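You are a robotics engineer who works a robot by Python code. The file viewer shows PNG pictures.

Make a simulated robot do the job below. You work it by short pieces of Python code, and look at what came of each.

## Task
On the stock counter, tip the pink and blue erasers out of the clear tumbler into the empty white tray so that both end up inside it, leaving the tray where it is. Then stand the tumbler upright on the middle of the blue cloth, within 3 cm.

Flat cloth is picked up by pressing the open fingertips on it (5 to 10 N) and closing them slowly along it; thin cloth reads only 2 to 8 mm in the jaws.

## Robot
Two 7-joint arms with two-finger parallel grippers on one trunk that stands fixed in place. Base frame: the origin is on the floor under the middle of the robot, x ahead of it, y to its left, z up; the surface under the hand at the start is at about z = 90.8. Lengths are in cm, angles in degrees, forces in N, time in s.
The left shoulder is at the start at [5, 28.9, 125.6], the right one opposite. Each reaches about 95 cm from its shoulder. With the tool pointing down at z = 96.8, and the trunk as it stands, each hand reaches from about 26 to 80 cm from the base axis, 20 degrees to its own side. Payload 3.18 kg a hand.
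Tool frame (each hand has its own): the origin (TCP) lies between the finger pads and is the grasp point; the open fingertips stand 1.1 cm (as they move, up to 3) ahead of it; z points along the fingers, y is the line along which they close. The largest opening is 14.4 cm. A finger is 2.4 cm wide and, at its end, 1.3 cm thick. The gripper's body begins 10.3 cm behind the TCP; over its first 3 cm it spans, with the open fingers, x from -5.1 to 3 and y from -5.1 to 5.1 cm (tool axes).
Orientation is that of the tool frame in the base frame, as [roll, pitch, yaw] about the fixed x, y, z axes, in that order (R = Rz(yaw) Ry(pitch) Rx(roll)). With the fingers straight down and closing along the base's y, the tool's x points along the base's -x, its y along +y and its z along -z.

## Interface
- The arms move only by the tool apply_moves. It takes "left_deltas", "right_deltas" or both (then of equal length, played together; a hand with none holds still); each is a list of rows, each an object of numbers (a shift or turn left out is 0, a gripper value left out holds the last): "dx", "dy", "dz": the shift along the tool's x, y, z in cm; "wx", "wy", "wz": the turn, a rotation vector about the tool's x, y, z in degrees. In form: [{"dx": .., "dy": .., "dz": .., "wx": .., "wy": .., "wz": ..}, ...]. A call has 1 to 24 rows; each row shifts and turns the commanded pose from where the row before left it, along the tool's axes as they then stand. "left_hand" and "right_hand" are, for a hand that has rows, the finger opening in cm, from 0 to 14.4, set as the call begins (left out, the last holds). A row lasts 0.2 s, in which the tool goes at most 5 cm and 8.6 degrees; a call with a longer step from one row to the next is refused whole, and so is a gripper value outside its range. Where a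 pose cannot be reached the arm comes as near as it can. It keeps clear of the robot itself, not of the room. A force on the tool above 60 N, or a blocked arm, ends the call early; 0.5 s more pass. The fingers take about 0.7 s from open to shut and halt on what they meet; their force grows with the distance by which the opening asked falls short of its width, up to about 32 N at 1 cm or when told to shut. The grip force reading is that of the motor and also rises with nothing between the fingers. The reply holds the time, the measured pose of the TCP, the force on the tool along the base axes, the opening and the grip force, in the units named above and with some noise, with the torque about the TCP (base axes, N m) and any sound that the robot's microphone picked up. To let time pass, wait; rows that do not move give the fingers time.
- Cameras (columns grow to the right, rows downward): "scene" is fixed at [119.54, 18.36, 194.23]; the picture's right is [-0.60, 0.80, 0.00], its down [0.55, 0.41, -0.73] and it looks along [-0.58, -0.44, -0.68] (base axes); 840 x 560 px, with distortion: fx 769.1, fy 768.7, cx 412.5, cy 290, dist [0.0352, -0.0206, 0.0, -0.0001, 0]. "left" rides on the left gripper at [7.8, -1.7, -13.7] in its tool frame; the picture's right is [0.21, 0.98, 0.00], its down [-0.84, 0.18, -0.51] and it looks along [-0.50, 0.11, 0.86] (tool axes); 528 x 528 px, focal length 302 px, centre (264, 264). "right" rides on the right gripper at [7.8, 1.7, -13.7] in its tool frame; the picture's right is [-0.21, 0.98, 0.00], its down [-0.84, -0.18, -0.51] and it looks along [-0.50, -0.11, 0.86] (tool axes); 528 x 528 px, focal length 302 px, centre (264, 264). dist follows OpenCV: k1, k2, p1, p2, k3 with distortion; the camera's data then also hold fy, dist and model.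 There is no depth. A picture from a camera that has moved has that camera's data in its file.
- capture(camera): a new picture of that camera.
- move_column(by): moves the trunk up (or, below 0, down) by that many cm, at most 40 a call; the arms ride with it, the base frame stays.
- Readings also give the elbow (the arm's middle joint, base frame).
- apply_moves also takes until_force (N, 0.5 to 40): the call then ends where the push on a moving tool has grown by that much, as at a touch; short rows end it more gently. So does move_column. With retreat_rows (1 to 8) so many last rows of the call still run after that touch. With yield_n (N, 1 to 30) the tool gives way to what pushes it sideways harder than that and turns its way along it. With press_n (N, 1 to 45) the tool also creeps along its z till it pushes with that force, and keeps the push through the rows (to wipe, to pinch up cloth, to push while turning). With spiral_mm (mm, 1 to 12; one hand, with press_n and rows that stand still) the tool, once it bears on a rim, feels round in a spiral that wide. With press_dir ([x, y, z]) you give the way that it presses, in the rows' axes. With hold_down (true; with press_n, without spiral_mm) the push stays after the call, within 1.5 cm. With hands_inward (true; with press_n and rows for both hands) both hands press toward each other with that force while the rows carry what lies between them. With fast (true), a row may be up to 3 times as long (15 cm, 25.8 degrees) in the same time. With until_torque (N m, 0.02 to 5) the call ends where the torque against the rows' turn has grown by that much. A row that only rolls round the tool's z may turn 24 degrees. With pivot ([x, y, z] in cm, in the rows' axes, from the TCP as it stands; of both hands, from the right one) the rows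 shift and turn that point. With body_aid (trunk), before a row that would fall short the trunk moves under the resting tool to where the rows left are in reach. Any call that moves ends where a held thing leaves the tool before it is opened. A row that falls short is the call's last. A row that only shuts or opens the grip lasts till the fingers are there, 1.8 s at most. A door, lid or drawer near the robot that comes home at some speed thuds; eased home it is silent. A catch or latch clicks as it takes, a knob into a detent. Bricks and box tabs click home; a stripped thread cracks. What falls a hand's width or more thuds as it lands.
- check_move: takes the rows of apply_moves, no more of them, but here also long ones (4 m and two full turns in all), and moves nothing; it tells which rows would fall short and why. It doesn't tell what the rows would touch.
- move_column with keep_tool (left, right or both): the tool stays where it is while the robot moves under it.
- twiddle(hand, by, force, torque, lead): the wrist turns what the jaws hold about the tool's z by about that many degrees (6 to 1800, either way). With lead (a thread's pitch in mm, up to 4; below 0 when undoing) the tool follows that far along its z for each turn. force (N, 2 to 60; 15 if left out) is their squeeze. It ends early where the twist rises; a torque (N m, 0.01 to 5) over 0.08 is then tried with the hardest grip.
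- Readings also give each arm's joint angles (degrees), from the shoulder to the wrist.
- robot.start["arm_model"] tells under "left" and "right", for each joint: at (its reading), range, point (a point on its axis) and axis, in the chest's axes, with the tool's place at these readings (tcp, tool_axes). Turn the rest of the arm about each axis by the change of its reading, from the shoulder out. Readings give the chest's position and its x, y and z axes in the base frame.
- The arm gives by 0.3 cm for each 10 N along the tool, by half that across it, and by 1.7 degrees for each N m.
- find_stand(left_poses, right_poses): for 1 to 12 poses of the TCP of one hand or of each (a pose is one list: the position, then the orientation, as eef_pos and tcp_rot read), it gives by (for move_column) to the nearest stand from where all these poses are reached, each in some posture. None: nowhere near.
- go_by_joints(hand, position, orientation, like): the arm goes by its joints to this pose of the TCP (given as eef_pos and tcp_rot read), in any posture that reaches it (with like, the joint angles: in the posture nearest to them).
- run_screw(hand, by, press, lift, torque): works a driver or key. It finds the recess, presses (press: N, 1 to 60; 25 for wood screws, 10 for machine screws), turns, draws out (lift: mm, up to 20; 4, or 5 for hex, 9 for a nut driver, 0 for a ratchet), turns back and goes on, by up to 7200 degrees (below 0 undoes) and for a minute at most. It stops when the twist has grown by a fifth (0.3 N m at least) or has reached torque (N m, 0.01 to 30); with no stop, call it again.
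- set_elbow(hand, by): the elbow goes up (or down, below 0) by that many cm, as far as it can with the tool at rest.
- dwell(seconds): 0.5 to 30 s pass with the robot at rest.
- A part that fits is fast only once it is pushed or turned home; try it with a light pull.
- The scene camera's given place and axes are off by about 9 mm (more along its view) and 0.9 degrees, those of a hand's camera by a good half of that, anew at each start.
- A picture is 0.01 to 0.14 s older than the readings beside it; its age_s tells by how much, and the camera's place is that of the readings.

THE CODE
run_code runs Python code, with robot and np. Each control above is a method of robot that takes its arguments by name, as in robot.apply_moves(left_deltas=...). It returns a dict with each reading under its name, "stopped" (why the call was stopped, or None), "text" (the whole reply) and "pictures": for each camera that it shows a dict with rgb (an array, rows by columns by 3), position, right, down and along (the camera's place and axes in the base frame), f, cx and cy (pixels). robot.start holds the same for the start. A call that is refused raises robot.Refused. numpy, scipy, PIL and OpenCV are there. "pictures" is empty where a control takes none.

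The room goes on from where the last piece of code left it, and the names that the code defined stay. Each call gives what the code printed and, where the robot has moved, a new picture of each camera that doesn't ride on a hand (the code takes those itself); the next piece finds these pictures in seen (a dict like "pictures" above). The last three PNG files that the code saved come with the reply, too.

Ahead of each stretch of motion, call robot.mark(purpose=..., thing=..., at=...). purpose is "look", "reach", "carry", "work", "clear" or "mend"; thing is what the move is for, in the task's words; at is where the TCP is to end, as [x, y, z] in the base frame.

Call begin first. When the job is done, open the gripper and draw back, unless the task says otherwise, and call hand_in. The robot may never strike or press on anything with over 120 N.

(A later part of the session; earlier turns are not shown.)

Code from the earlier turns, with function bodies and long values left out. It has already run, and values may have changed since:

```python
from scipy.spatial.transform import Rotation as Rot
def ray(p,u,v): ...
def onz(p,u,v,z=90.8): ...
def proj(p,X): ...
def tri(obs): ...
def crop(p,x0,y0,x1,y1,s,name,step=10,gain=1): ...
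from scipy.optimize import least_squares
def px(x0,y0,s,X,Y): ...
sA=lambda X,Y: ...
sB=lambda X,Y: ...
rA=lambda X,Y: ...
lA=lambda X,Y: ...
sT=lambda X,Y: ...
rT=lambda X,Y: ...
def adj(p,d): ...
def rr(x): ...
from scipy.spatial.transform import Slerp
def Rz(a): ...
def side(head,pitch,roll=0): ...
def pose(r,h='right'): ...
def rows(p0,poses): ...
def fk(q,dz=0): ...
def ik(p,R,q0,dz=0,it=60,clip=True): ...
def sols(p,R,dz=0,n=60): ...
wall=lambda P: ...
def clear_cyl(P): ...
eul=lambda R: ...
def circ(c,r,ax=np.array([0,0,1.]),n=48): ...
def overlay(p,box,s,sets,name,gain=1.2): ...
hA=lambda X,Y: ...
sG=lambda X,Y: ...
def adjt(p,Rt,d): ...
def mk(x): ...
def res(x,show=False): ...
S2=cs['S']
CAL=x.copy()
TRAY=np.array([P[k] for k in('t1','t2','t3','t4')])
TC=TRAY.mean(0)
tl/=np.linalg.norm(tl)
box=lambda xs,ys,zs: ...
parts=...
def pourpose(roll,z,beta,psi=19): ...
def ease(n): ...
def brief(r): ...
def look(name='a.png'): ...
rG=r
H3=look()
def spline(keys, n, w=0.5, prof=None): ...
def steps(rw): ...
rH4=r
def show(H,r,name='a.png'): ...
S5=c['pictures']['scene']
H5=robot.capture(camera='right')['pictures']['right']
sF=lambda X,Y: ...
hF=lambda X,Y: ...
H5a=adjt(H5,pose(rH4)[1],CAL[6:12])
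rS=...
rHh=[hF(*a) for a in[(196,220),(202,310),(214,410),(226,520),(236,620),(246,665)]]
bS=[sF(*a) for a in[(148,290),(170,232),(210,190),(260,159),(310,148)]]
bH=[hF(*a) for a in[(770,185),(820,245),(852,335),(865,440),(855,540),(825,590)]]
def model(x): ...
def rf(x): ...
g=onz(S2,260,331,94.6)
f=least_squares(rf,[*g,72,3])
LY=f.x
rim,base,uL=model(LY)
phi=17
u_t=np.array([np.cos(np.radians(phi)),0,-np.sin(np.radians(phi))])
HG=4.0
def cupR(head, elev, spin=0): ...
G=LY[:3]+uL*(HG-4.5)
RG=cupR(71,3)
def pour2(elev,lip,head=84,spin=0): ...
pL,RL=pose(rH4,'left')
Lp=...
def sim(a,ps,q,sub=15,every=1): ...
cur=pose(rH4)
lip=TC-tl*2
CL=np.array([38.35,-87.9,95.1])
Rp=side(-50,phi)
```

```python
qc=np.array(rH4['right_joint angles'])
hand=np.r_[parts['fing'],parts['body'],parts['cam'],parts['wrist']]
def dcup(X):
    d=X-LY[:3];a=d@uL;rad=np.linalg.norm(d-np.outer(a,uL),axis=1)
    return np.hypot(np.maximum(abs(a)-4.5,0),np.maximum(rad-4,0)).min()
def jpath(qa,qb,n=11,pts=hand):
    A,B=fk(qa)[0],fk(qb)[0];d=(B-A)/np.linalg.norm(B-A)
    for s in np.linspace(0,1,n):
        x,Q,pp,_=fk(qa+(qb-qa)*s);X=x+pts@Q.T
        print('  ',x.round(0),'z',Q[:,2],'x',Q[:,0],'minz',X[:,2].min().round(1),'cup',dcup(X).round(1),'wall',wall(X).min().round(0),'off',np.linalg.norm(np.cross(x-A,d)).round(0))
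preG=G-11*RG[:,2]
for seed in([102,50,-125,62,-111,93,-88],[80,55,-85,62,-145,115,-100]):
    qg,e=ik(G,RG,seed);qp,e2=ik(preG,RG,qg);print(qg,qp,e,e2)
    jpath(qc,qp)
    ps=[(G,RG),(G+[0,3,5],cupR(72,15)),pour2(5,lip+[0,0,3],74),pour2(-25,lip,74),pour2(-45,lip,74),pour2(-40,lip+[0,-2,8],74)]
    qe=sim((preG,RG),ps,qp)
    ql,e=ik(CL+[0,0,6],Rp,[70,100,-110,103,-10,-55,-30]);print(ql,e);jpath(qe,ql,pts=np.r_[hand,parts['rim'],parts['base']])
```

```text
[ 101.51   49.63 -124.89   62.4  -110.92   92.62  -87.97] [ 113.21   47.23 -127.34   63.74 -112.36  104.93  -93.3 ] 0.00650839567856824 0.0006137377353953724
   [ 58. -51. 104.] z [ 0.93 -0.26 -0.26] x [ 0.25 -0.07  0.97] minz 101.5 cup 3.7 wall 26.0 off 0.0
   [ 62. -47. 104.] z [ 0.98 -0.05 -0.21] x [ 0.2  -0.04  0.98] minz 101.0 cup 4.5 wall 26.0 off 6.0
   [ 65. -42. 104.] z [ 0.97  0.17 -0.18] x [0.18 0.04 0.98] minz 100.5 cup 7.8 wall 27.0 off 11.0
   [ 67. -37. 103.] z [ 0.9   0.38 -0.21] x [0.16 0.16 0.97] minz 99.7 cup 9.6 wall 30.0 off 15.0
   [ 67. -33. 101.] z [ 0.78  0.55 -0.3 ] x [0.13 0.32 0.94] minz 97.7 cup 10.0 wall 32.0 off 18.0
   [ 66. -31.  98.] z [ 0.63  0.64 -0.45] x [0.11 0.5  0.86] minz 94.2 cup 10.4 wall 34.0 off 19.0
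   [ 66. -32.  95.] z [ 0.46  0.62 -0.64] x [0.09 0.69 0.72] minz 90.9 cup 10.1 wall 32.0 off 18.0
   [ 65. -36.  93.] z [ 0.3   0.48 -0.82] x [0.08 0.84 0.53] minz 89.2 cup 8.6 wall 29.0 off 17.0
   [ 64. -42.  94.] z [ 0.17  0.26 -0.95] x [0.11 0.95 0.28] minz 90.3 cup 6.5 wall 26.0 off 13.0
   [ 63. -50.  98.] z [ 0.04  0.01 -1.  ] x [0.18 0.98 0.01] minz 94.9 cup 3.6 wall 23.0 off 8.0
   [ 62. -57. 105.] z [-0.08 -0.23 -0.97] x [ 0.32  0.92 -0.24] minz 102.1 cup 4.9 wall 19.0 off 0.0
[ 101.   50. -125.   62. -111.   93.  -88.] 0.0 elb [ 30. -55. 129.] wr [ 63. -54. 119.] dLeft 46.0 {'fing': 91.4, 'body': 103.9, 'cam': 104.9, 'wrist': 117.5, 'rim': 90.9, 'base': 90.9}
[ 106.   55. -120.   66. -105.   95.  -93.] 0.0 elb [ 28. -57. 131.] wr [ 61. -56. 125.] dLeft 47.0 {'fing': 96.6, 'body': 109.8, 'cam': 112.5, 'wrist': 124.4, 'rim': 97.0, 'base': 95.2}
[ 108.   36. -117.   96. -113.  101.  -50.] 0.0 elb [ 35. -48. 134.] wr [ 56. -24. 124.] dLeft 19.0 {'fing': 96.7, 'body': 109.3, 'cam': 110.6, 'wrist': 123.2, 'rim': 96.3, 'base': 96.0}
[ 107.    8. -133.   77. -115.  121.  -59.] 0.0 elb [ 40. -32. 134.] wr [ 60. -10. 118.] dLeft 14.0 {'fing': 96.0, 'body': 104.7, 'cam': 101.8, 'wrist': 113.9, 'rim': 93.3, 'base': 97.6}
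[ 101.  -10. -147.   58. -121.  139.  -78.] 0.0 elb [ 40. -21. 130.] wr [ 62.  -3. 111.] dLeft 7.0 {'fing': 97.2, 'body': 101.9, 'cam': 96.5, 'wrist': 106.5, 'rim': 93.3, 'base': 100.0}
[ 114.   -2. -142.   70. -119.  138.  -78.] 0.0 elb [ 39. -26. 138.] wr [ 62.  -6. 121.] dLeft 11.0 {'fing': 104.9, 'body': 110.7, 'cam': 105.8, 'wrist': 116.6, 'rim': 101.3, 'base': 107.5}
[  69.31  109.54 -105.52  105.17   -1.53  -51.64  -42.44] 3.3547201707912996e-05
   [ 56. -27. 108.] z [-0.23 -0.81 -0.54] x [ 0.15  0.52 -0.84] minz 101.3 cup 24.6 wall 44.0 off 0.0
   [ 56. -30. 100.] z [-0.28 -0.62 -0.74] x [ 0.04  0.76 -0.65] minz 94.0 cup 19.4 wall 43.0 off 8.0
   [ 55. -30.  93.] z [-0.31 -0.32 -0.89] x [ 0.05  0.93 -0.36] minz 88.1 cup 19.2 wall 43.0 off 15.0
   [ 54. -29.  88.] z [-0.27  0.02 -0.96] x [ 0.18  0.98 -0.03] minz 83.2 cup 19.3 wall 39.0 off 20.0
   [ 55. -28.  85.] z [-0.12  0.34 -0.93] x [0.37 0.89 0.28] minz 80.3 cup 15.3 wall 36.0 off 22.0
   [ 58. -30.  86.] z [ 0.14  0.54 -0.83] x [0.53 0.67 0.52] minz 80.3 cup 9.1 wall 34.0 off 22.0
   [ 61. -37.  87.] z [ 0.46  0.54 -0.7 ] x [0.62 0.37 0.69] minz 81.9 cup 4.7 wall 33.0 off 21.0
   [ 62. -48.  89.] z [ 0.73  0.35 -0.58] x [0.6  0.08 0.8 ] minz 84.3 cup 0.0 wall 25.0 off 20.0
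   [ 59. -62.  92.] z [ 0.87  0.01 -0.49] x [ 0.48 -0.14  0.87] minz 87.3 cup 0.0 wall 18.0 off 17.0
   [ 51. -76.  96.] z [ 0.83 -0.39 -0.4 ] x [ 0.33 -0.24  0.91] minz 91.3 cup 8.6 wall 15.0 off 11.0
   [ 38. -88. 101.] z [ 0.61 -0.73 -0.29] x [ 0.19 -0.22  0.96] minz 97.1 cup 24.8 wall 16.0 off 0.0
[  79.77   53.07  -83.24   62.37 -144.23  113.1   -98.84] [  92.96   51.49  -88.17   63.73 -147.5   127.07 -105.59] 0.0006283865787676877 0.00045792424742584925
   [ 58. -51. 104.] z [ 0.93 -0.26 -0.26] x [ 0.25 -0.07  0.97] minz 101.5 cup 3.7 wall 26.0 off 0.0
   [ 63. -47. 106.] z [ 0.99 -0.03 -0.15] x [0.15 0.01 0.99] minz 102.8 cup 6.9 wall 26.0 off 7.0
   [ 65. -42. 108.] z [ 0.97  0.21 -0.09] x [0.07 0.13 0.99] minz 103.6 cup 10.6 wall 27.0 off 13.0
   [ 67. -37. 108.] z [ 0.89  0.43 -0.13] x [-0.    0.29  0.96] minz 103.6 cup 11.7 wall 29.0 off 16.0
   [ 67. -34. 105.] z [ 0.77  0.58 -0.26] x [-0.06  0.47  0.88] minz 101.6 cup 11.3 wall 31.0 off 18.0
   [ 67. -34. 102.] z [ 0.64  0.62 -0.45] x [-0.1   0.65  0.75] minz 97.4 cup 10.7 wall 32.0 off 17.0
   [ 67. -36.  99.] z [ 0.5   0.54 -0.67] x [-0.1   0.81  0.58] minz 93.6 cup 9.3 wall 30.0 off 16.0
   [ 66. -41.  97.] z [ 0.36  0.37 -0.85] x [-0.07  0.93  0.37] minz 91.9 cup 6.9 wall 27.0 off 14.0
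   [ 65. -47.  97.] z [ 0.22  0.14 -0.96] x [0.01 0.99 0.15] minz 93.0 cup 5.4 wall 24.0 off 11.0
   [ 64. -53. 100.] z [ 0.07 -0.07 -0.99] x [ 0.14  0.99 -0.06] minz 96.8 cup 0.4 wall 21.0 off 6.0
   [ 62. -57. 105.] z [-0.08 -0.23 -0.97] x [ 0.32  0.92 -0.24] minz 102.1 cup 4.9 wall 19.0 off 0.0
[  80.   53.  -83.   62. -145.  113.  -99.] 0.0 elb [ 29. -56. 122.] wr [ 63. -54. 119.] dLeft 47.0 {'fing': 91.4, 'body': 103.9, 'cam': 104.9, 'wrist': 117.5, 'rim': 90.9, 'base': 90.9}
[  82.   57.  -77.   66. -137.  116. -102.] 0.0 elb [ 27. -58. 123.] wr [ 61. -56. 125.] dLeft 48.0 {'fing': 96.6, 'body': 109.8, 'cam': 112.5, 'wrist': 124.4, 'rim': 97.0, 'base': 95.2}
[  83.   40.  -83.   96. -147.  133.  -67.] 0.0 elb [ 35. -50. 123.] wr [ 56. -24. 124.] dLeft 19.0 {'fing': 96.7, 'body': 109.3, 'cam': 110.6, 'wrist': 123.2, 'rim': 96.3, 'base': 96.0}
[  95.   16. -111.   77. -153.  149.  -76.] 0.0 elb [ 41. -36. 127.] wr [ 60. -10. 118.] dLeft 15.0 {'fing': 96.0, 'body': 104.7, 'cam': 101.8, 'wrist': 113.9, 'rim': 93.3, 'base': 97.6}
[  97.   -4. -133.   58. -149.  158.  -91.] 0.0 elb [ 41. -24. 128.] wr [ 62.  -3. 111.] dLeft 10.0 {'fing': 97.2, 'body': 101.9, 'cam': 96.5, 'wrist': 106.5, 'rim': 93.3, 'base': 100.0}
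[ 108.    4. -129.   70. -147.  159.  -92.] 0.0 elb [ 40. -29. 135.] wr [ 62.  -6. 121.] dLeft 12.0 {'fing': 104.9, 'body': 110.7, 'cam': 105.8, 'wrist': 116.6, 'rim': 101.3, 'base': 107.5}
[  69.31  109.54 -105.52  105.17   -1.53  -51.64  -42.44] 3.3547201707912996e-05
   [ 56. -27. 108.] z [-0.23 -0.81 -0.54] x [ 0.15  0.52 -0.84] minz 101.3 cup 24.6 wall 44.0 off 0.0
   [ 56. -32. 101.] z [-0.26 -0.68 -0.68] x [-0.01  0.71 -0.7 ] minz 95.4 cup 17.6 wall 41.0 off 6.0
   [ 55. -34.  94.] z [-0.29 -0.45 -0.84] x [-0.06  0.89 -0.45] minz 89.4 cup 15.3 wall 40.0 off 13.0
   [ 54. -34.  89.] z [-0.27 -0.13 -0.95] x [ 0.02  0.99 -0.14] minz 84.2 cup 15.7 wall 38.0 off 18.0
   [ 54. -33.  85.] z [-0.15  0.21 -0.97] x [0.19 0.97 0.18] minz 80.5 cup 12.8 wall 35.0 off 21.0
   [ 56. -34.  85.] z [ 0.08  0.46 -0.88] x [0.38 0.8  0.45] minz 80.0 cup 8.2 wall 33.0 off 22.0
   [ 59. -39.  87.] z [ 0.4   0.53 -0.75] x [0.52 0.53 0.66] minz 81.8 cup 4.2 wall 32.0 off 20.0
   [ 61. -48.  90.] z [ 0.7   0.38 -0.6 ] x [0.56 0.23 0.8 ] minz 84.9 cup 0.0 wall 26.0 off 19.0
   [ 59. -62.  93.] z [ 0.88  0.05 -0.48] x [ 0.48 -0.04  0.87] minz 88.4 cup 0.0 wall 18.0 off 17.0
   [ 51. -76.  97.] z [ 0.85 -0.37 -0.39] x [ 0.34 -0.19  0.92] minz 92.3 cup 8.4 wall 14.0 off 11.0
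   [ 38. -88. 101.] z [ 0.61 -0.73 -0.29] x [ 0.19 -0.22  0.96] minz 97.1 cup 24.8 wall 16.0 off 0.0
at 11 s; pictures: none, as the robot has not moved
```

```python
preG=G-9.5*RG[:,2]
parts_open=np.r_[box([-1.2,1.2],[-7.1,-5.75,5.75,7.1],[3,1]),box([-1.5,1.5],[-8,8],[-1,-3,-4.3]),parts['body'],parts['cam'],parts['wrist']]
keysA=[[*cur[0],-16.1,15,0],[60,-52,105.5,12,18,0],[61.5,-53,106.5,38,30,0],[62,-54.5,106.5,60,60,0],[61.8,-56.5,105.3,69,90,0],[*preG,71,104,0]]
ps=spline(keysA,22,prof=lambda t:np.minimum(1,np.minimum(t/.14,(1-t)/.14)))
rw=rows(cur,ps);print(steps(rw))
print(robot.check_move(right_deltas=rw+rows(ps[-1],[(G,RG)]))['text'])
qe=sim(cur,ps+[(G,RG)],qc,sub=3,every=2)
print([dcup(p+parts_open@R.T).round(1) for p,R in ps],min(wall(p+parts_open@R.T).min() for p,R in ps))
```

```text
(np.float64(0.7659345289034271), np.float64(7.809833284494772))
every row is in reach
[ 28.  85. -54. 127.   5. -66. -61.] 0.0 elb [  9. -65. 121.] wr [ 34. -45. 110.] dLeft 38.0 {'fing': 102.0, 'body': 101.7, 'cam': 114.1, 'wrist': 105.1, 'rim': 108.8, 'base': 99.8}
[ 28.  90. -54. 124.  -4. -46. -63.] 0.0 elb [  8. -65. 124.] wr [ 35. -49. 111.] dLeft 42.0 {'fing': 102.6, 'body': 102.4, 'cam': 114.9, 'wrist': 105.9, 'rim': 109.4, 'base': 100.5}
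[ 30.  94. -54. 115. -21. -17. -62.] 0.0 elb [  7. -65. 126.] wr [ 36. -56. 113.] dLeft 46.0 {'fing': 103.3, 'body': 103.6, 'cam': 116.0, 'wrist': 107.6, 'rim': 110.3, 'base': 101.3}
[ 65.  91. -82. 103. -33.  14. -70.] 0.0 elb [  7. -65. 125.] wr [ 39. -62. 115.] dLeft 49.0 {'fing': 103.8, 'body': 105.1, 'cam': 117.4, 'wrist': 110.1, 'rim': 110.7, 'base': 101.8}
[ 69.  86. -78.  90. -49.  42. -75.] 0.0 elb [ 10. -65. 124.] wr [ 44. -66. 119.] dLeft 49.0 {'fing': 104.0, 'body': 107.0, 'cam': 119.0, 'wrist': 113.8, 'rim': 110.6, 'base': 101.9}
[ 76.  79. -78.  78. -66.  66. -81.] 0.0 elb [ 15. -64. 124.] wr [ 48. -68. 122.] dLeft 50.0 {'fing': 103.7, 'body': 109.0, 'cam': 120.3, 'wrist': 117.8, 'rim': 109.7, 'base': 101.5}
[ 85.  71. -82.  69. -85.  87. -88.] 0.0 elb [ 20. -62. 125.] wr [ 53. -67. 126.] dLeft 51.0 {'fing': 103.4, 'body': 111.4, 'cam': 121.3, 'wrist': 122.7, 'rim': 108.4, 'base': 101.2}
[ 93.  64. -88.  63. -99. 100. -94.] 0.0 elb [ 24. -60. 127.] wr [ 57. -64. 129.] dLeft 51.0 {'fing': 103.2, 'body': 113.6, 'cam': 121.5, 'wrist': 126.8, 'rim': 106.8, 'base': 101.2}
[  99.   59.  -96.   61. -111.  107.  -98.] 0.0 elb [ 26. -58. 128.] wr [ 60. -60. 131.] dLeft 50.0 {'fing': 102.7, 'body': 115.1, 'cam': 120.3, 'wrist': 129.4, 'rim': 104.7, 'base': 101.0}
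[ 102.   54. -104.   62. -121.  111.  -98.] 0.0 elb [ 29. -57. 130.] wr [ 62. -55. 130.] dLeft 47.0 {'fing': 102.0, 'body': 115.1, 'cam': 117.6, 'wrist': 129.6, 'rim': 102.3, 'base': 100.7}
[ 103.   51. -108.   64. -127.  113.  -97.] 0.0 elb [ 30. -55. 130.] wr [ 63. -52. 128.] dLeft 45.0 {'fing': 100.8, 'body': 113.3, 'cam': 114.6, 'wrist': 127.1, 'rim': 100.3, 'base': 100.2}
[  92.   52. -106.   62. -126.  102.  -92.] 0.0 elb [ 30. -56. 126.] wr [ 63. -54. 119.] dLeft 46.0 {'fing': 91.4, 'body': 103.9, 'cam': 104.9, 'wrist': 117.5, 'rim': 90.9, 'base': 90.9}
[np.float64(3.8), np.float64(3.8), np.float64(4.0), np.float64(4.4), np.float64(4.8), np.float64(5.2), np.float64(5.7), np.float64(6.0), np.float64(6.2), np.float64(6.2), np.float64(6.2), np.float64(6.1), np.float64(6.1), np.float64(6.0), np.float64(6.0), np.float64(5.9), np.float64(5.8), np.float64(5.7), np.float64(5.2), np.float64(4.7), np.float64(4.4), np.float64(4.3)] 16.999030063101216
at 11 s; pictures: scene
```

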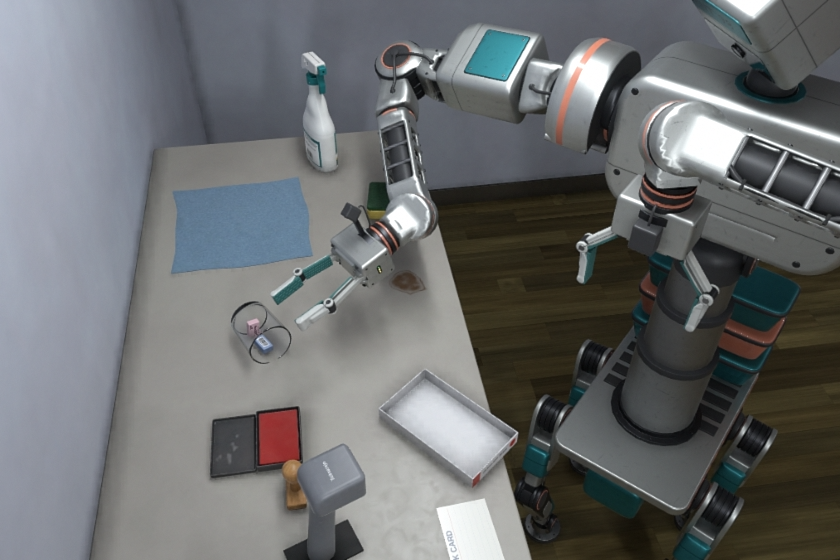

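```python
kp=lambda k:(np.array(k[:3],float),side(*k[3:]))
chain=[kp(k) for k in keysA[1:]]+[(G,RG),(G+[0,3,5],cupR(72,15)),pour2(5,lip+[0,0,3],76),pour2(-25,lip,76),pour2(-45,lip,76),pour2(-35,lip+[0,-2,6],76)]+[kp(k) for k in([56,-38,105,68,90,0],[55,-52,105,42,40,0],[52,-65,104,5,19,0],[*(CL+[0,0,3]),-45,17,0],[*CL,-45,17,0])]
t=robot.check_move(right_deltas=rows(cur,chain))['text'];print(t)
sim(cur,chain,qc,sub=10)
if t=='every row is in reach':
    robot.mark(purpose='mend',thing='clear tumbler',at=G.tolist())
    r=robot.apply_moves(right_deltas=rw,right_hand=11.5);cmd=ps[-1];brief(r)
    H6=look();rH6=r
    overlay(adjt(H6,pose(r)[1],CAL[6:12]),(0,0,528,528),2,[rim[::15],base[::15]],'a.png',gain=1.1)
```

```text
every row is in reach
[ 32.  94. -55. 113. -27. -11. -60.] 0.0 elb [  7. -65. 126.] wr [ 37. -57. 113.] dLeft 47.0 {'fing': 103.4, 'body': 103.8, 'cam': 116.3, 'wrist': 108.0, 'rim': 110.4, 'base': 101.4}
[ 36.  83. -40.  88. -60.  49. -72.] 0.0 elb [ 11. -65. 122.] wr [ 44. -66. 119.] dLeft 50.0 {'fing': 104.0, 'body': 107.2, 'cam': 119.2, 'wrist': 114.2, 'rim': 110.5, 'base': 101.8}
[  73.   64.  -58.   65. -111.  106.  -94.] 0.0 elb [ 23. -61. 122.] wr [ 56. -65. 128.] dLeft 51.0 {'fing': 103.3, 'body': 112.9, 'cam': 121.5, 'wrist': 125.4, 'rim': 107.4, 'base': 101.2}
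[  89.   55.  -79.   62. -137.  122. -105.] 0.0 elb [ 28. -57. 126.] wr [ 62. -57. 130.] dLeft 48.0 {'fing': 102.3, 'body': 115.6, 'cam': 118.6, 'wrist': 130.3, 'rim': 102.9, 'base': 100.8}
[  91.   52.  -88.   64. -147.  125. -104.] 0.0 elb [ 30. -56. 126.] wr [ 63. -52. 128.] dLeft 45.0 {'fing': 100.6, 'body': 113.1, 'cam': 114.1, 'wrist': 126.7, 'rim': 100.1, 'base': 100.1}
[  80.   53.  -83.   62. -144.  113.  -99.] 0.0 elb [ 29. -56. 122.] wr [ 63. -54. 119.] dLeft 47.0 {'fing': 91.4, 'body': 103.9, 'cam': 104.9, 'wrist': 117.5, 'rim': 90.9, 'base': 90.9}
[  82.   57.  -78.   66. -136.  115. -102.] 0.0 elb [ 27. -58. 123.] wr [ 61. -56. 125.] dLeft 48.0 {'fing': 96.6, 'body': 109.8, 'cam': 112.5, 'wrist': 124.4, 'rim': 97.0, 'base': 95.2}
[  84.   40.  -83.   96. -147.  132.  -69.] 0.0 elb [ 35. -50. 123.] wr [ 56. -24. 124.] dLeft 19.0 {'fing': 96.7, 'body': 109.3, 'cam': 110.6, 'wrist': 123.2, 'rim': 96.3, 'base': 96.0}
[  95.   16. -111.   78. -153.  148.  -77.] 0.0 elb [ 41. -36. 128.] wr [ 60. -10. 118.] dLeft 15.0 {'fing': 96.0, 'body': 104.7, 'cam': 101.8, 'wrist': 113.9, 'rim': 93.3, 'base': 97.6}
[  97.   -4. -132.   60. -150.  157.  -90.] 0.0 elb [ 41. -24. 128.] wr [ 61.  -3. 111.] dLeft 10.0 {'fing': 97.2, 'body': 101.9, 'cam': 96.5, 'wrist': 106.5, 'rim': 93.3, 'base': 100.0}
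[ 105.   10. -123.   75. -149.  155.  -86.] 0.0 elb [ 41. -32. 133.] wr [ 61.  -8. 121.] dLeft 13.0 {'fing': 102.7, 'body': 109.4, 'cam': 105.2, 'wrist': 116.5, 'rim': 99.3, 'base': 104.9}
[  84.   54.  -74.   95. -137.  126.  -73.] 0.0 elb [ 29. -57. 124.] wr [ 56. -38. 130.] dLeft 30.0 {'fing': 102.0, 'body': 115.3, 'cam': 118.3, 'wrist': 130.0, 'rim': 102.6, 'base': 100.5}
[ 40.  92. -48.  98. -64.  52. -69.] 0.0 elb [  7. -65. 126.] wr [ 41. -65. 121.] dLeft 47.0 {'fing': 102.2, 'body': 107.7, 'cam': 118.9, 'wrist': 116.9, 'rim': 108.0, 'base': 100.0}
[  92.  108. -113.  107.    6.    5. -106.] 0.0 elb [ -3. -64. 124.] wr [ 28. -67. 112.] dLeft 58.0 {'fing': 101.9, 'body': 102.5, 'cam': 114.9, 'wrist': 106.9, 'rim': 108.9, 'base': 99.9}
[ 128.  128. -135.  101.    5.  -35.  -95.] 0.0 elb [-10. -59. 111.] wr [ 21. -71. 105.] dLeft 66.0 {'fing': 96.1, 'body': 96.2, 'cam': 108.7, 'wrist': 100.2, 'rim': 103.1, 'base': 94.1}
[ 133.  130. -140.   98.   -0.  -32.  -95.] 0.0 elb [ -9. -58. 109.] wr [ 21. -71. 102.] dLeft 67.0 {'fing': 93.1, 'body': 93.2, 'cam': 105.7, 'wrist': 97.2, 'rim': 100.1, 'base': 91.1}
{'stopped': None, 'clock': 16.8, 'right_eef_pos': [61.5, -57.5, 103.8], 'right_tcp_rot': [179.9, 14.0, 71.1], 'right_contact_force': [-0.2, 0.1, -0.6], 'right_moment': [-0.01, 0.0, 0.02], 'right_finger_gap': 11.46, 'right_grasp_force': 0.0, 'right_joint angles': [107.8, 49.4, -118.8, 63.8, -119.6, 107.7, -94.3], 'right_elbow': [30.2, -54.81, 131.91], "right joints allow a turn about the tool's z of": [280.0, -80.0]}
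at 17 s; pictures: scene, a.png
```

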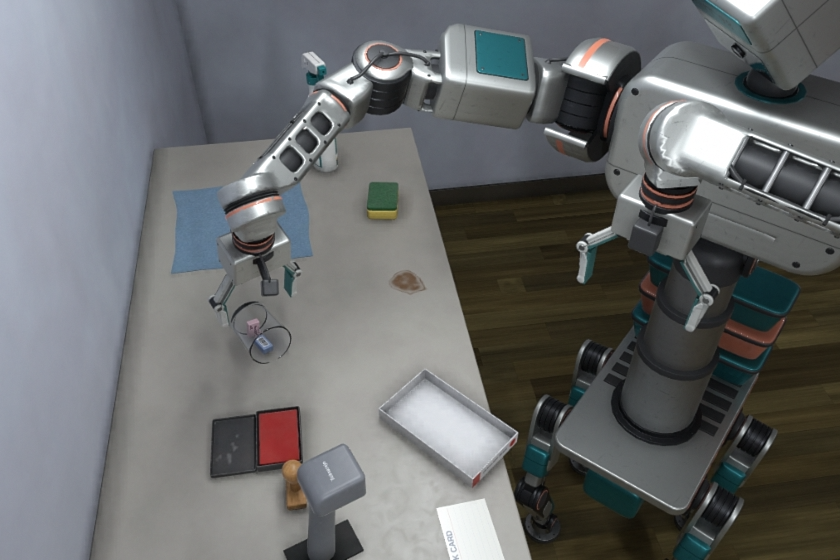

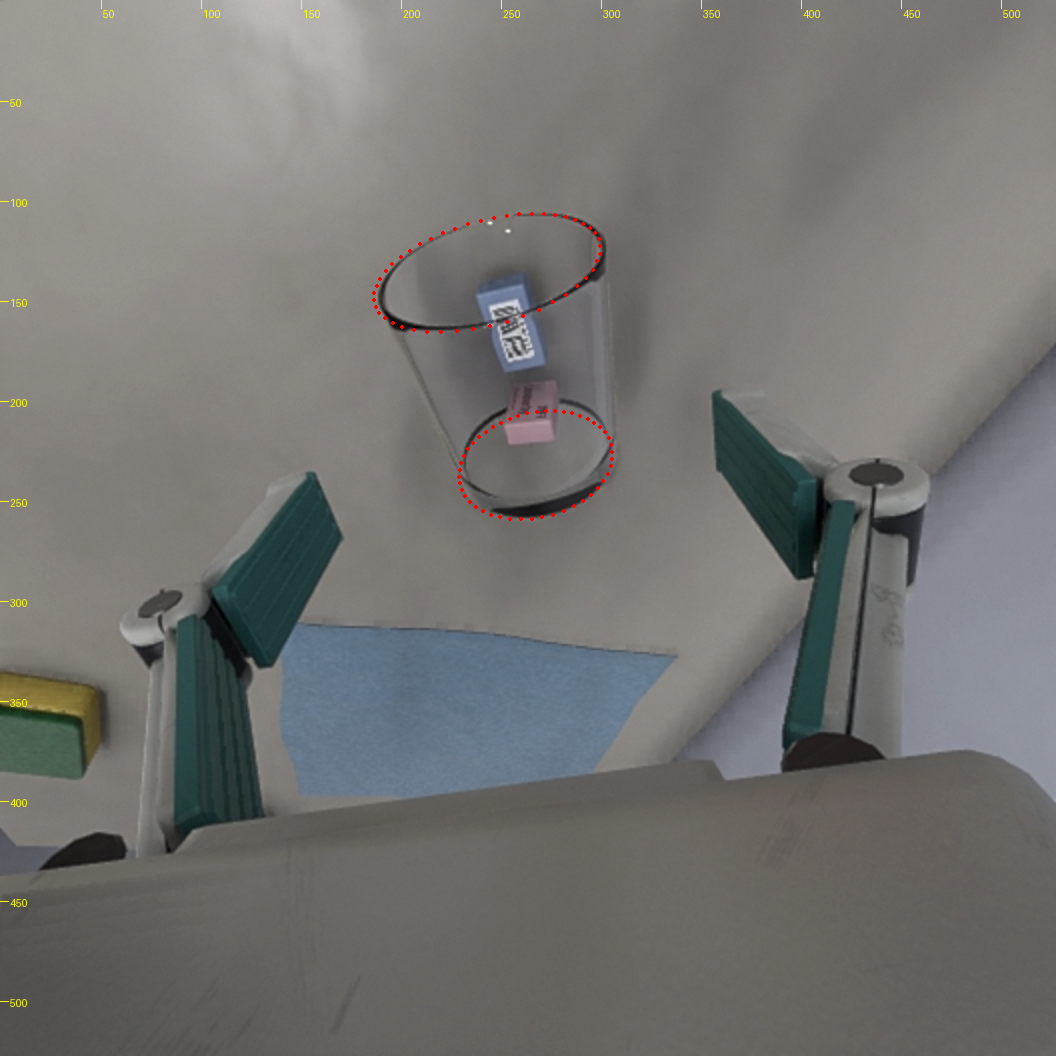

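```python
p3,R3=pose(rG);H3a=adjt(H3,R3,CAL[6:12])
print([(z,proj(H3a,p3+R3@[1.2,-3.7,z])[0]*2) for z in(2.4,2.7,3.0)])
G=G+0.12*RG[:,1];G[2]=94.55
ps=[(preG+(G-preG)*s,RG) for s in ease(7)]
robot.mark(purpose='mend',thing='clear tumbler',at=G.tolist())
r=robot.apply_moves(right_deltas=rows(cmd,ps));cmd=ps[-1];brief(r)
if r['stopped'] is None and abs(r['right_contact_force'][2])<5:
    r=robot.apply_moves(right_deltas=[{}],right_hand=0);print(r['text']);rG2=r
def show(H,r,name='a.png'):
    p,R=pose(r)
    overlay(adjt(H,R,CAL[6:12]),(0,0,528,528),2,[p+circ(u_t*(9-HG),3.9,u_t)@R.T,p+circ(-u_t*HG,3.48,u_t)@R.T,TRAY],name,gain=1.1)
H7=look();show(H7,r)
```

```text
[(2.4, array([375.41, 448.01])), (2.7, array([377.63, 443.97])), (3.0, array([379.8 , 440.04]))]
{'stopped': None, 'clock': 18.7, 'right_eef_pos': [60.84, -59.81, 94.51], 'right_tcp_rot': [-180.0, 14.1, 71.1], 'right_contact_force': [0.6, 0.0, 1.0], 'right_moment': [-0.03, 0.0, -0.02], 'right_finger_gap': 11.46, 'right_grasp_force': 0.1, 'right_joint angles': [97.1, 50.8, -116.3, 61.6, -117.9, 96.8, -90.0], 'right_elbow': [30.14, -55.52, 127.42], "right joints allow a turn about the tool's z of": [280.0, -80.0]}
clock: 20.1
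left_eef_pos: [41.81, -0.84, 122.08]
left_tcp_rot: [-179.9, 0.0, -179.8]
left_contact_force: [-0.3, 0.2, -0.8]
left_mean force: [0.01, -0.01, -0.05]
left_moment: [-0.02, 0.01, 0.03]
left_finger_gap: 14.38
left_grasp_force: 0.1
left_joint angles: [116.8, 10.2, -85.9, 94.8, -102.7, 118.2, -132.8]
left_elbow: [37.47, 32.16, 142.27]
right_eef_pos: [60.82, -59.79, 94.5]
right_tcp_rot: [179.9, 14.1, 71.1]
right_contact_force: [-1.5, -0.1, 0.4]
right_mean force: [-0.13, 0.24, 0.08]
right_moment: [-0.01, 0.03, 0.02]
right_finger_gap: 7.45
right_grasp_force: 31.3
right_joint angles: [97.1, 50.8, -116.3, 61.7, -117.9, 96.8, -89.9]
right_elbow: [29.91, -55.31, 127.28]
right joints allow a turn about the tool's z of: [280.0, -80.0]
trunk travel left (down, up): [-33.5, 3.4]
chest position: [3.05, -0.05, 125.56]
chest axes: [[1.0, 0.0, 0.0002], [0.0, 1.0, 0.0], [-0.0002, 0.0, 1.0]]
at 20 s; pictures: scene, a.png
```

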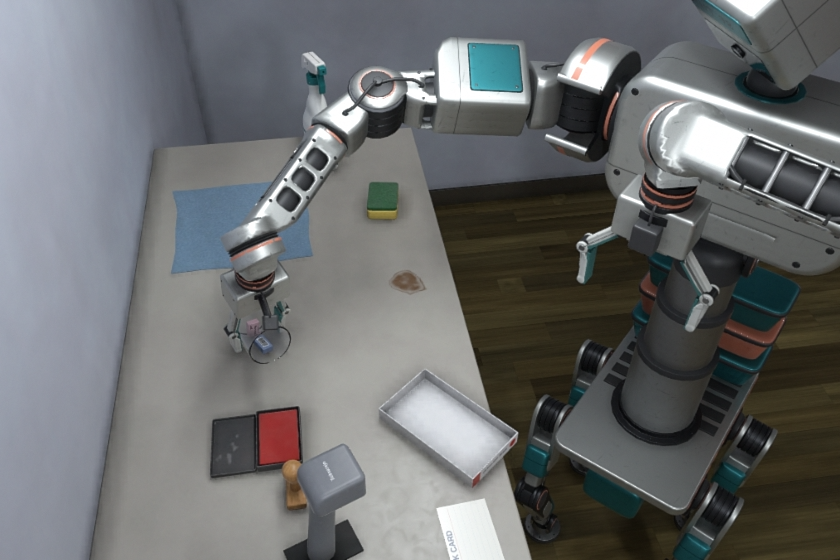

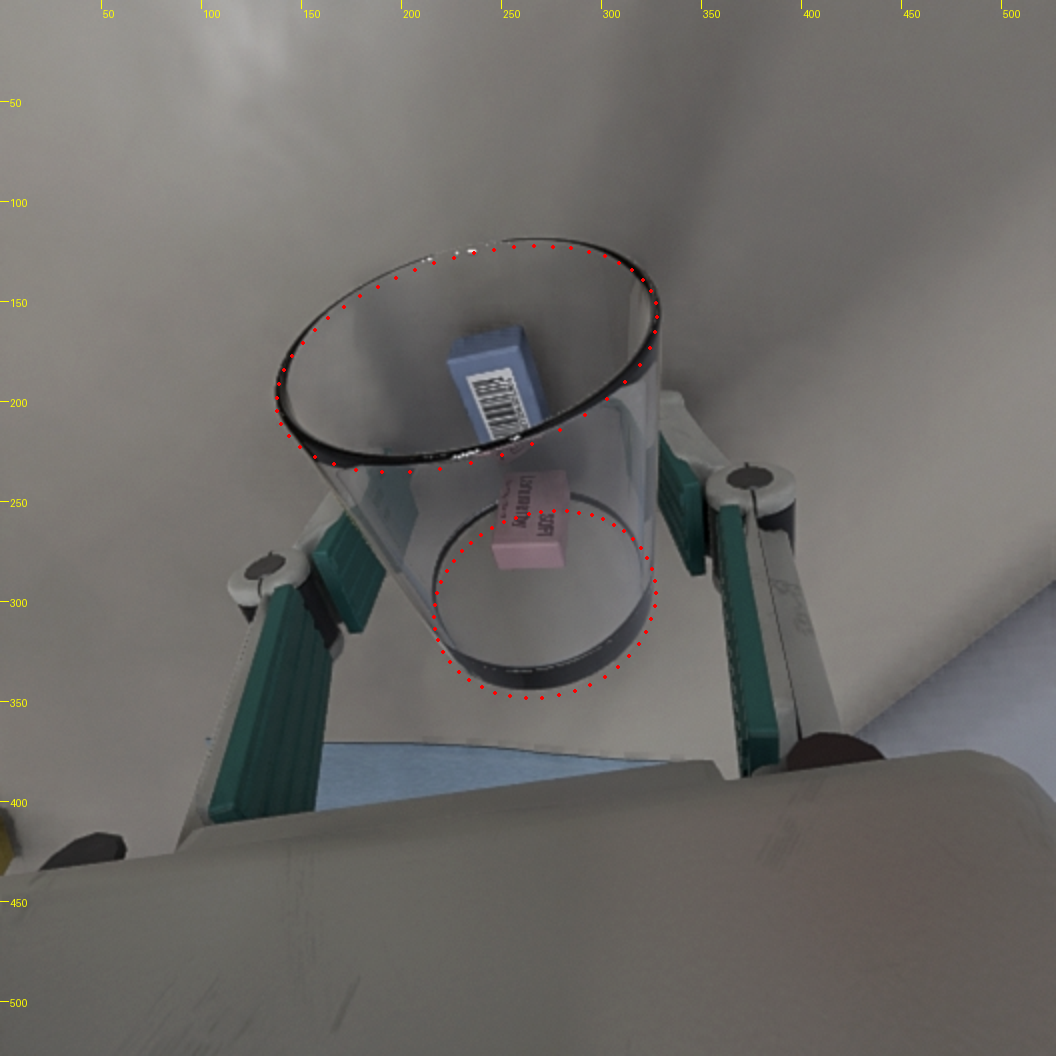

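```python
k1=[G[0]-0.1,G[1]+0.6,G[2]+2.6,71,97,0]
ps=spline([[*G,71,104,0],k1],5)
robot.mark(purpose='mend',thing='clear tumbler',at=[float(a) for a in k1[:3]])
r=robot.apply_moves(right_deltas=rows(cmd,ps));cmd=ps[-1];brief(r)
H8=look();show(H8,r,'a.png')
r=robot.dwell(seconds=1.0);brief(r)
H9=look('b.png');show(H9,r,'b.png')
```

```text
{'stopped': None, 'clock': 21.6, 'right_eef_pos': [60.72, -59.15, 97.11], 'right_tcp_rot': [179.7, 6.9, 71.4], 'right_contact_force': [-0.7, 0.4, -2.1], 'right_moment': [0.04, -0.05, 0.01], 'right_finger_gap': 7.45, 'right_grasp_force': 31.8, 'right_joint angles': [99.3, 54.4, -113.5, 63.0, -113.9, 97.6, -93.6], 'right_elbow': [28.38, -56.87, 128.24], "right joints allow a turn about the tool's z of": [270.0, -80.0]}
{'stopped': None, 'clock': 22.6, 'right_eef_pos': [60.72, -59.18, 97.08], 'right_tcp_rot': [179.7, 6.9, 71.3], 'right_contact_force': [0.7, 0.3, -3.2], 'right_mean force': [0.08, 0.22, -3.17], 'right_moment': [0.0, 0.01, -0.02], 'right_finger_gap': 7.45, 'right_grasp_force': 32.0, 'right_joint angles': [99.3, 54.4, -113.5, 62.9, -113.9, 97.6, -93.6], 'right_elbow': [28.38, -56.87, 128.24]}
at 23 s; pictures: scene, a.png, b.png
```

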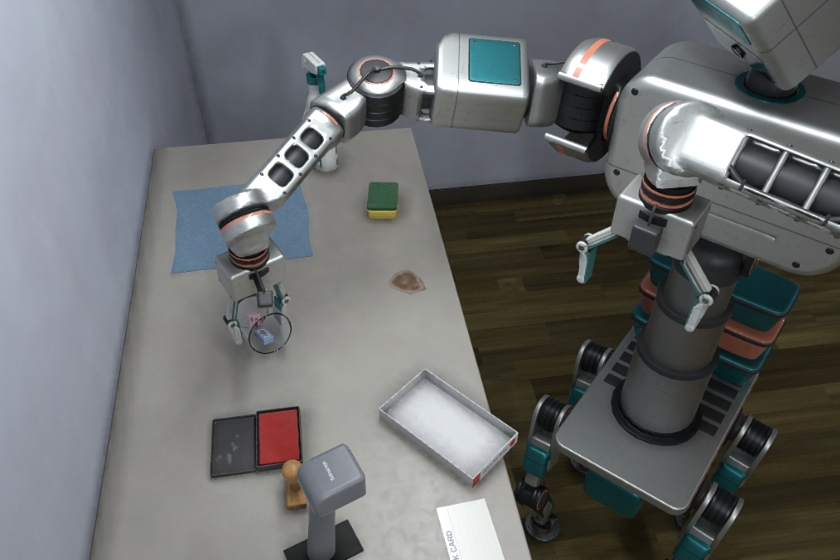

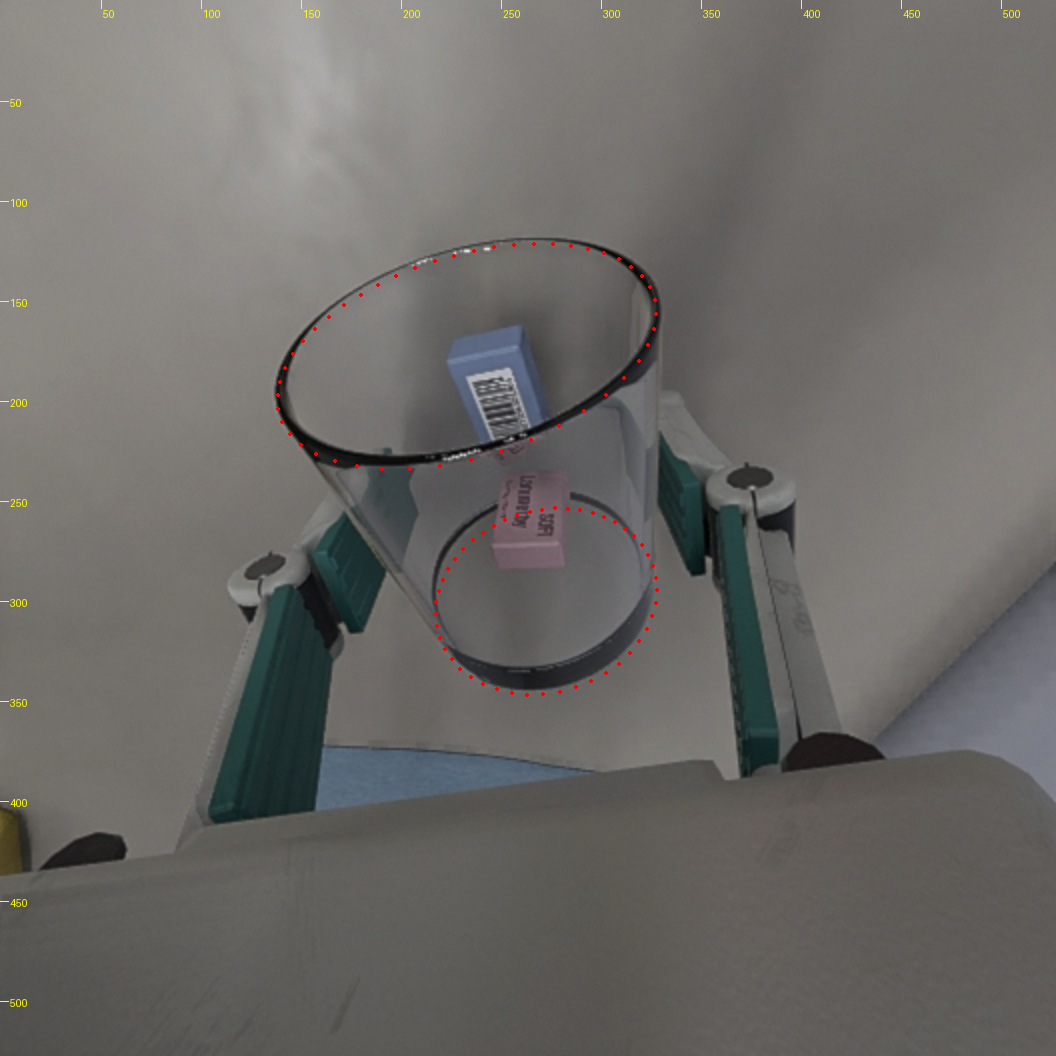

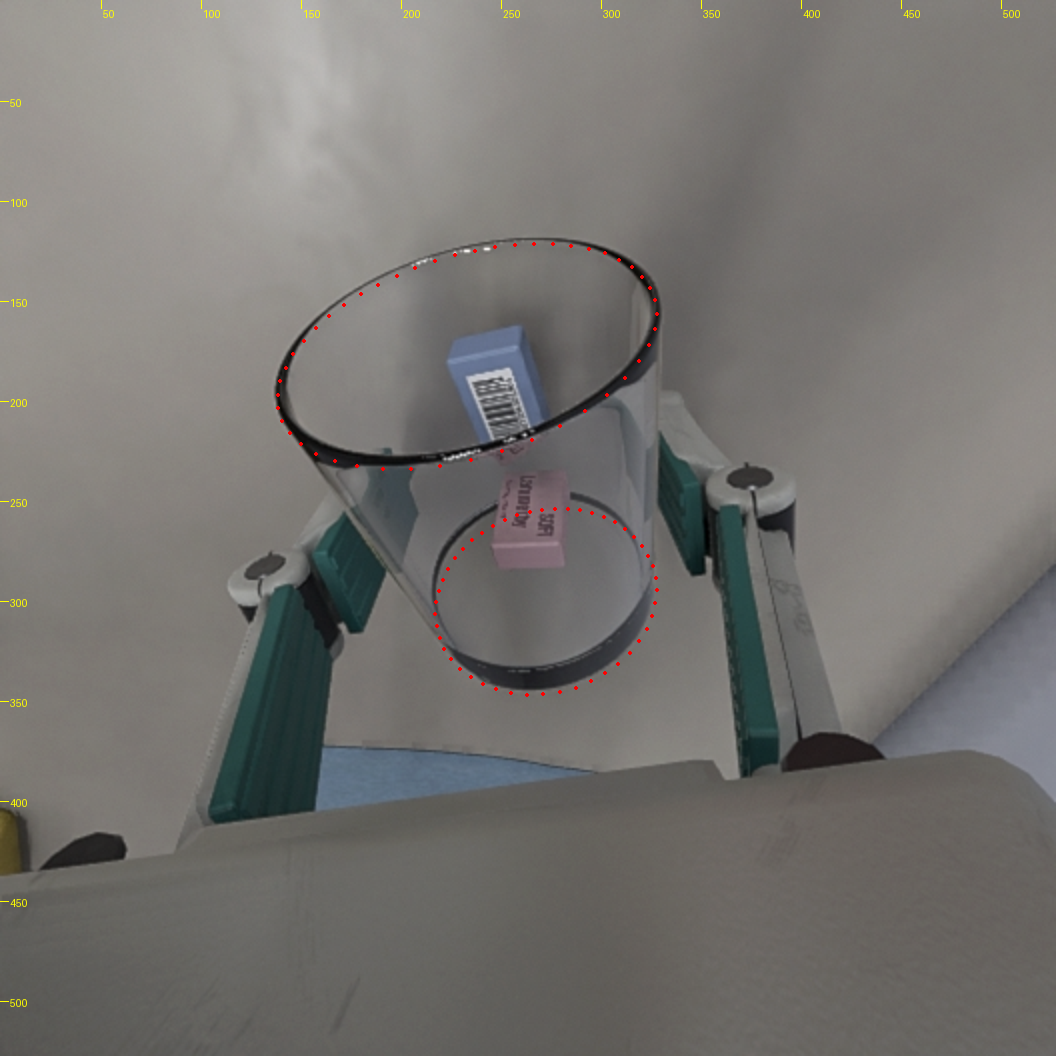

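```python
lipxy=(TC-tl*1.5)[:2];PH=77
def pk(elev,z,back=0):
    p,R=pour2(elev,[*(lipxy-tl[:2]*back),z],PH);return [*p,PH,90+phi-elev,0]
k2=pk(3,95.4)
ps=spline([k1,[59.8,-53,98.9,72,95,0],[57.2,-39,99.4,75,96,0],k2],18)
rw=rows(cmd,ps);print(steps(rw),np.array(k2))
t=robot.check_move(right_deltas=rw+rows(ps[-1],[kp(pk(-20,93.7)),kp(pk(-35,93.3)),kp(pk(-50,93.3))]))['text'];print(t)
robot.mark(purpose='carry',thing='clear tumbler',at=[float(a) for a in k2[:3]])
r=robot.apply_moves(right_deltas=rw);cmd=ps[-1];brief(r)
H10=look();show(H10,r,'a.png');rH10=r
```

```text
(np.float64(2.5394557500699073), np.float64(1.8206043969232137)) [ 55.07 -28.09  99.13  77.   104.     0.  ]
every row is in reach
{'stopped': None, 'clock': 26.6, 'right_eef_pos': [55.05, -28.21, 99.09], 'right_tcp_rot': [179.9, 14.0, 77.2], 'right_contact_force': [0.9, 0.1, -3.1], 'right_moment': [0.04, 0.0, -0.01], 'right_finger_gap': 7.45, 'right_grasp_force': 32.0, 'right_joint angles': [102.3, 35.9, -110.6, 95.2, -120.6, 108.2, -54.7], 'right_elbow': [35.62, -48.0, 131.29], "right joints allow a turn about the tool's z of": [250.0, -120.0]}
at 27 s; pictures: scene, a.png
```

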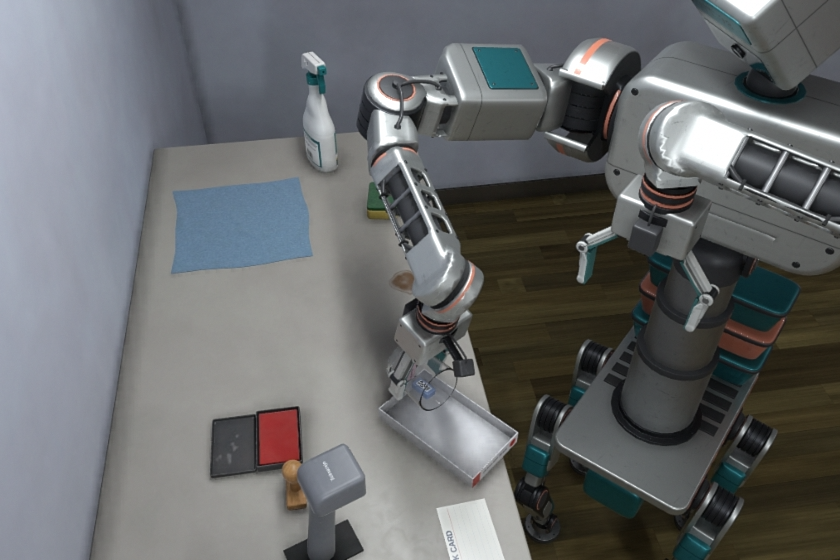

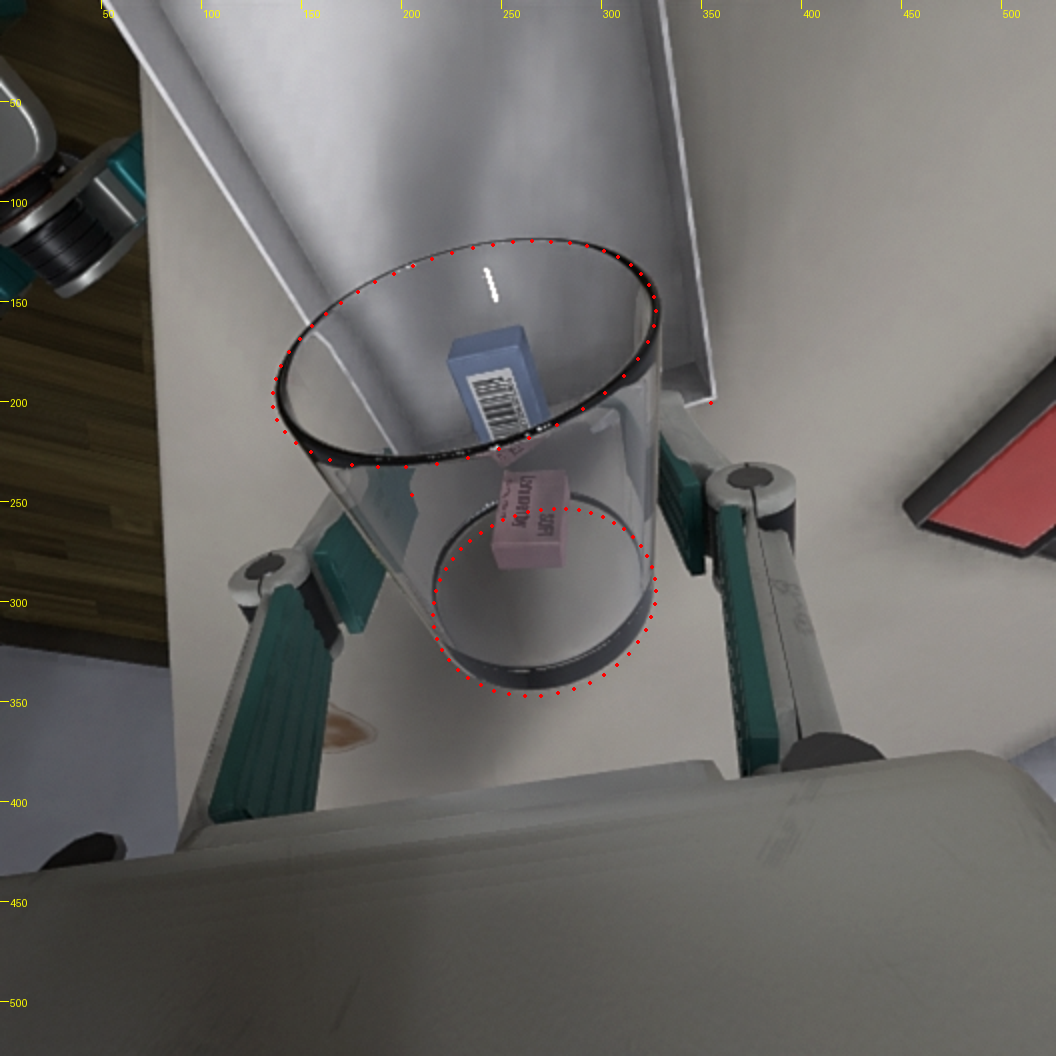

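```python
k3=pk(-38,93.5,0.5)
ps=spline([k2,pk(-8,94.4),pk(-18,93.8),pk(-28,93.5,0.2),k3],16)
rw=rows(cmd,ps);print(steps(rw));sim(cmd,ps,rH10['right_joint angles'],sub=2,every=4)
robot.mark(purpose='work',thing='tip the pink and blue erasers into the white tray',at=[float(a) for a in k3[:3]])
r=robot.apply_moves(right_deltas=rw);cmd=ps[-1];print(r['text'])
H11=look();rH11=r
```

```text
(np.float64(0.3190624818810272), np.float64(3.547988475602964))
[ 102.   35. -111.   95. -121.  109.  -54.] 0.0 elb [ 36. -48. 131.] wr [ 56. -22. 123.] dLeft 18.0 {'fing': 95.9, 'body': 108.4, 'cam': 109.3, 'wrist': 122.0, 'rim': 95.4, 'base': 95.5}
[ 104.   27. -116.   90. -122.  115.  -56.] 0.0 elb [ 38. -43. 132.] wr [ 58. -17. 122.] dLeft 16.0 {'fing': 95.8, 'body': 107.3, 'cam': 106.9, 'wrist': 119.7, 'rim': 94.5, 'base': 96.1}
[ 105.   14. -125.   81. -124.  123.  -60.] 0.0 elb [ 40. -35. 133.] wr [ 59. -11. 119.] dLeft 14.0 {'fing': 96.1, 'body': 105.5, 'cam': 103.1, 'wrist': 115.5, 'rim': 93.7, 'base': 97.4}
[ 104.    2. -134.   71. -124.  132.  -68.] 0.0 elb [ 41. -28. 133.] wr [ 60.  -6. 115.] dLeft 11.0 {'fing': 96.8, 'body': 103.7, 'cam': 99.5, 'wrist': 110.9, 'rim': 93.5, 'base': 99.0}
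[ 104.   -2. -137.   68. -124.  134.  -71.] 0.0 elb [ 41. -26. 132.] wr [ 60.  -5. 114.] dLeft 10.0 {'fing': 97.0, 'body': 103.2, 'cam': 98.6, 'wrist': 109.6, 'rim': 93.5, 'base': 99.4}
clock: 30.3
left_eef_pos: [41.84, -0.83, 122.07]
left_tcp_rot: [-179.9, 0.0, -179.8]
left_contact_force: [0.0, 0.4, 0.0]
left_moment: [0.01, 0.04, 0.04]
left_finger_gap: 14.38
left_grasp_force: 0.0
left_joint angles: [116.8, 10.2, -85.9, 94.8, -102.7, 118.2, -132.8]
left_elbow: [37.42, 32.37, 142.53]
right_eef_pos: [55.88, -25.04, 99.68]
right_tcp_rot: [179.8, 55.2, 76.8]
right_contact_force: [-0.1, 0.8, -2.9]
right_moment: [0.02, -0.05, -0.04]
right_finger_gap: 7.45
right_grasp_force: 32.3
right_joint angles: [104.1, -2.0, -138.2, 68.4, -123.2, 133.2, -70.4]
right_elbow: [40.86, -25.5, 132.42]
right joints allow a turn about the tool's z of: [260.0, -100.0]
trunk travel left (down, up): [-33.5, 3.4]
chest position: [3.09, -0.04, 125.56]
chest axes: [[1.0, 0.0, -0.0001], [0.0, 1.0, -0.0001], [0.0001, 0.0001, 1.0]]
at 31 s; pictures: scene, a.png
```

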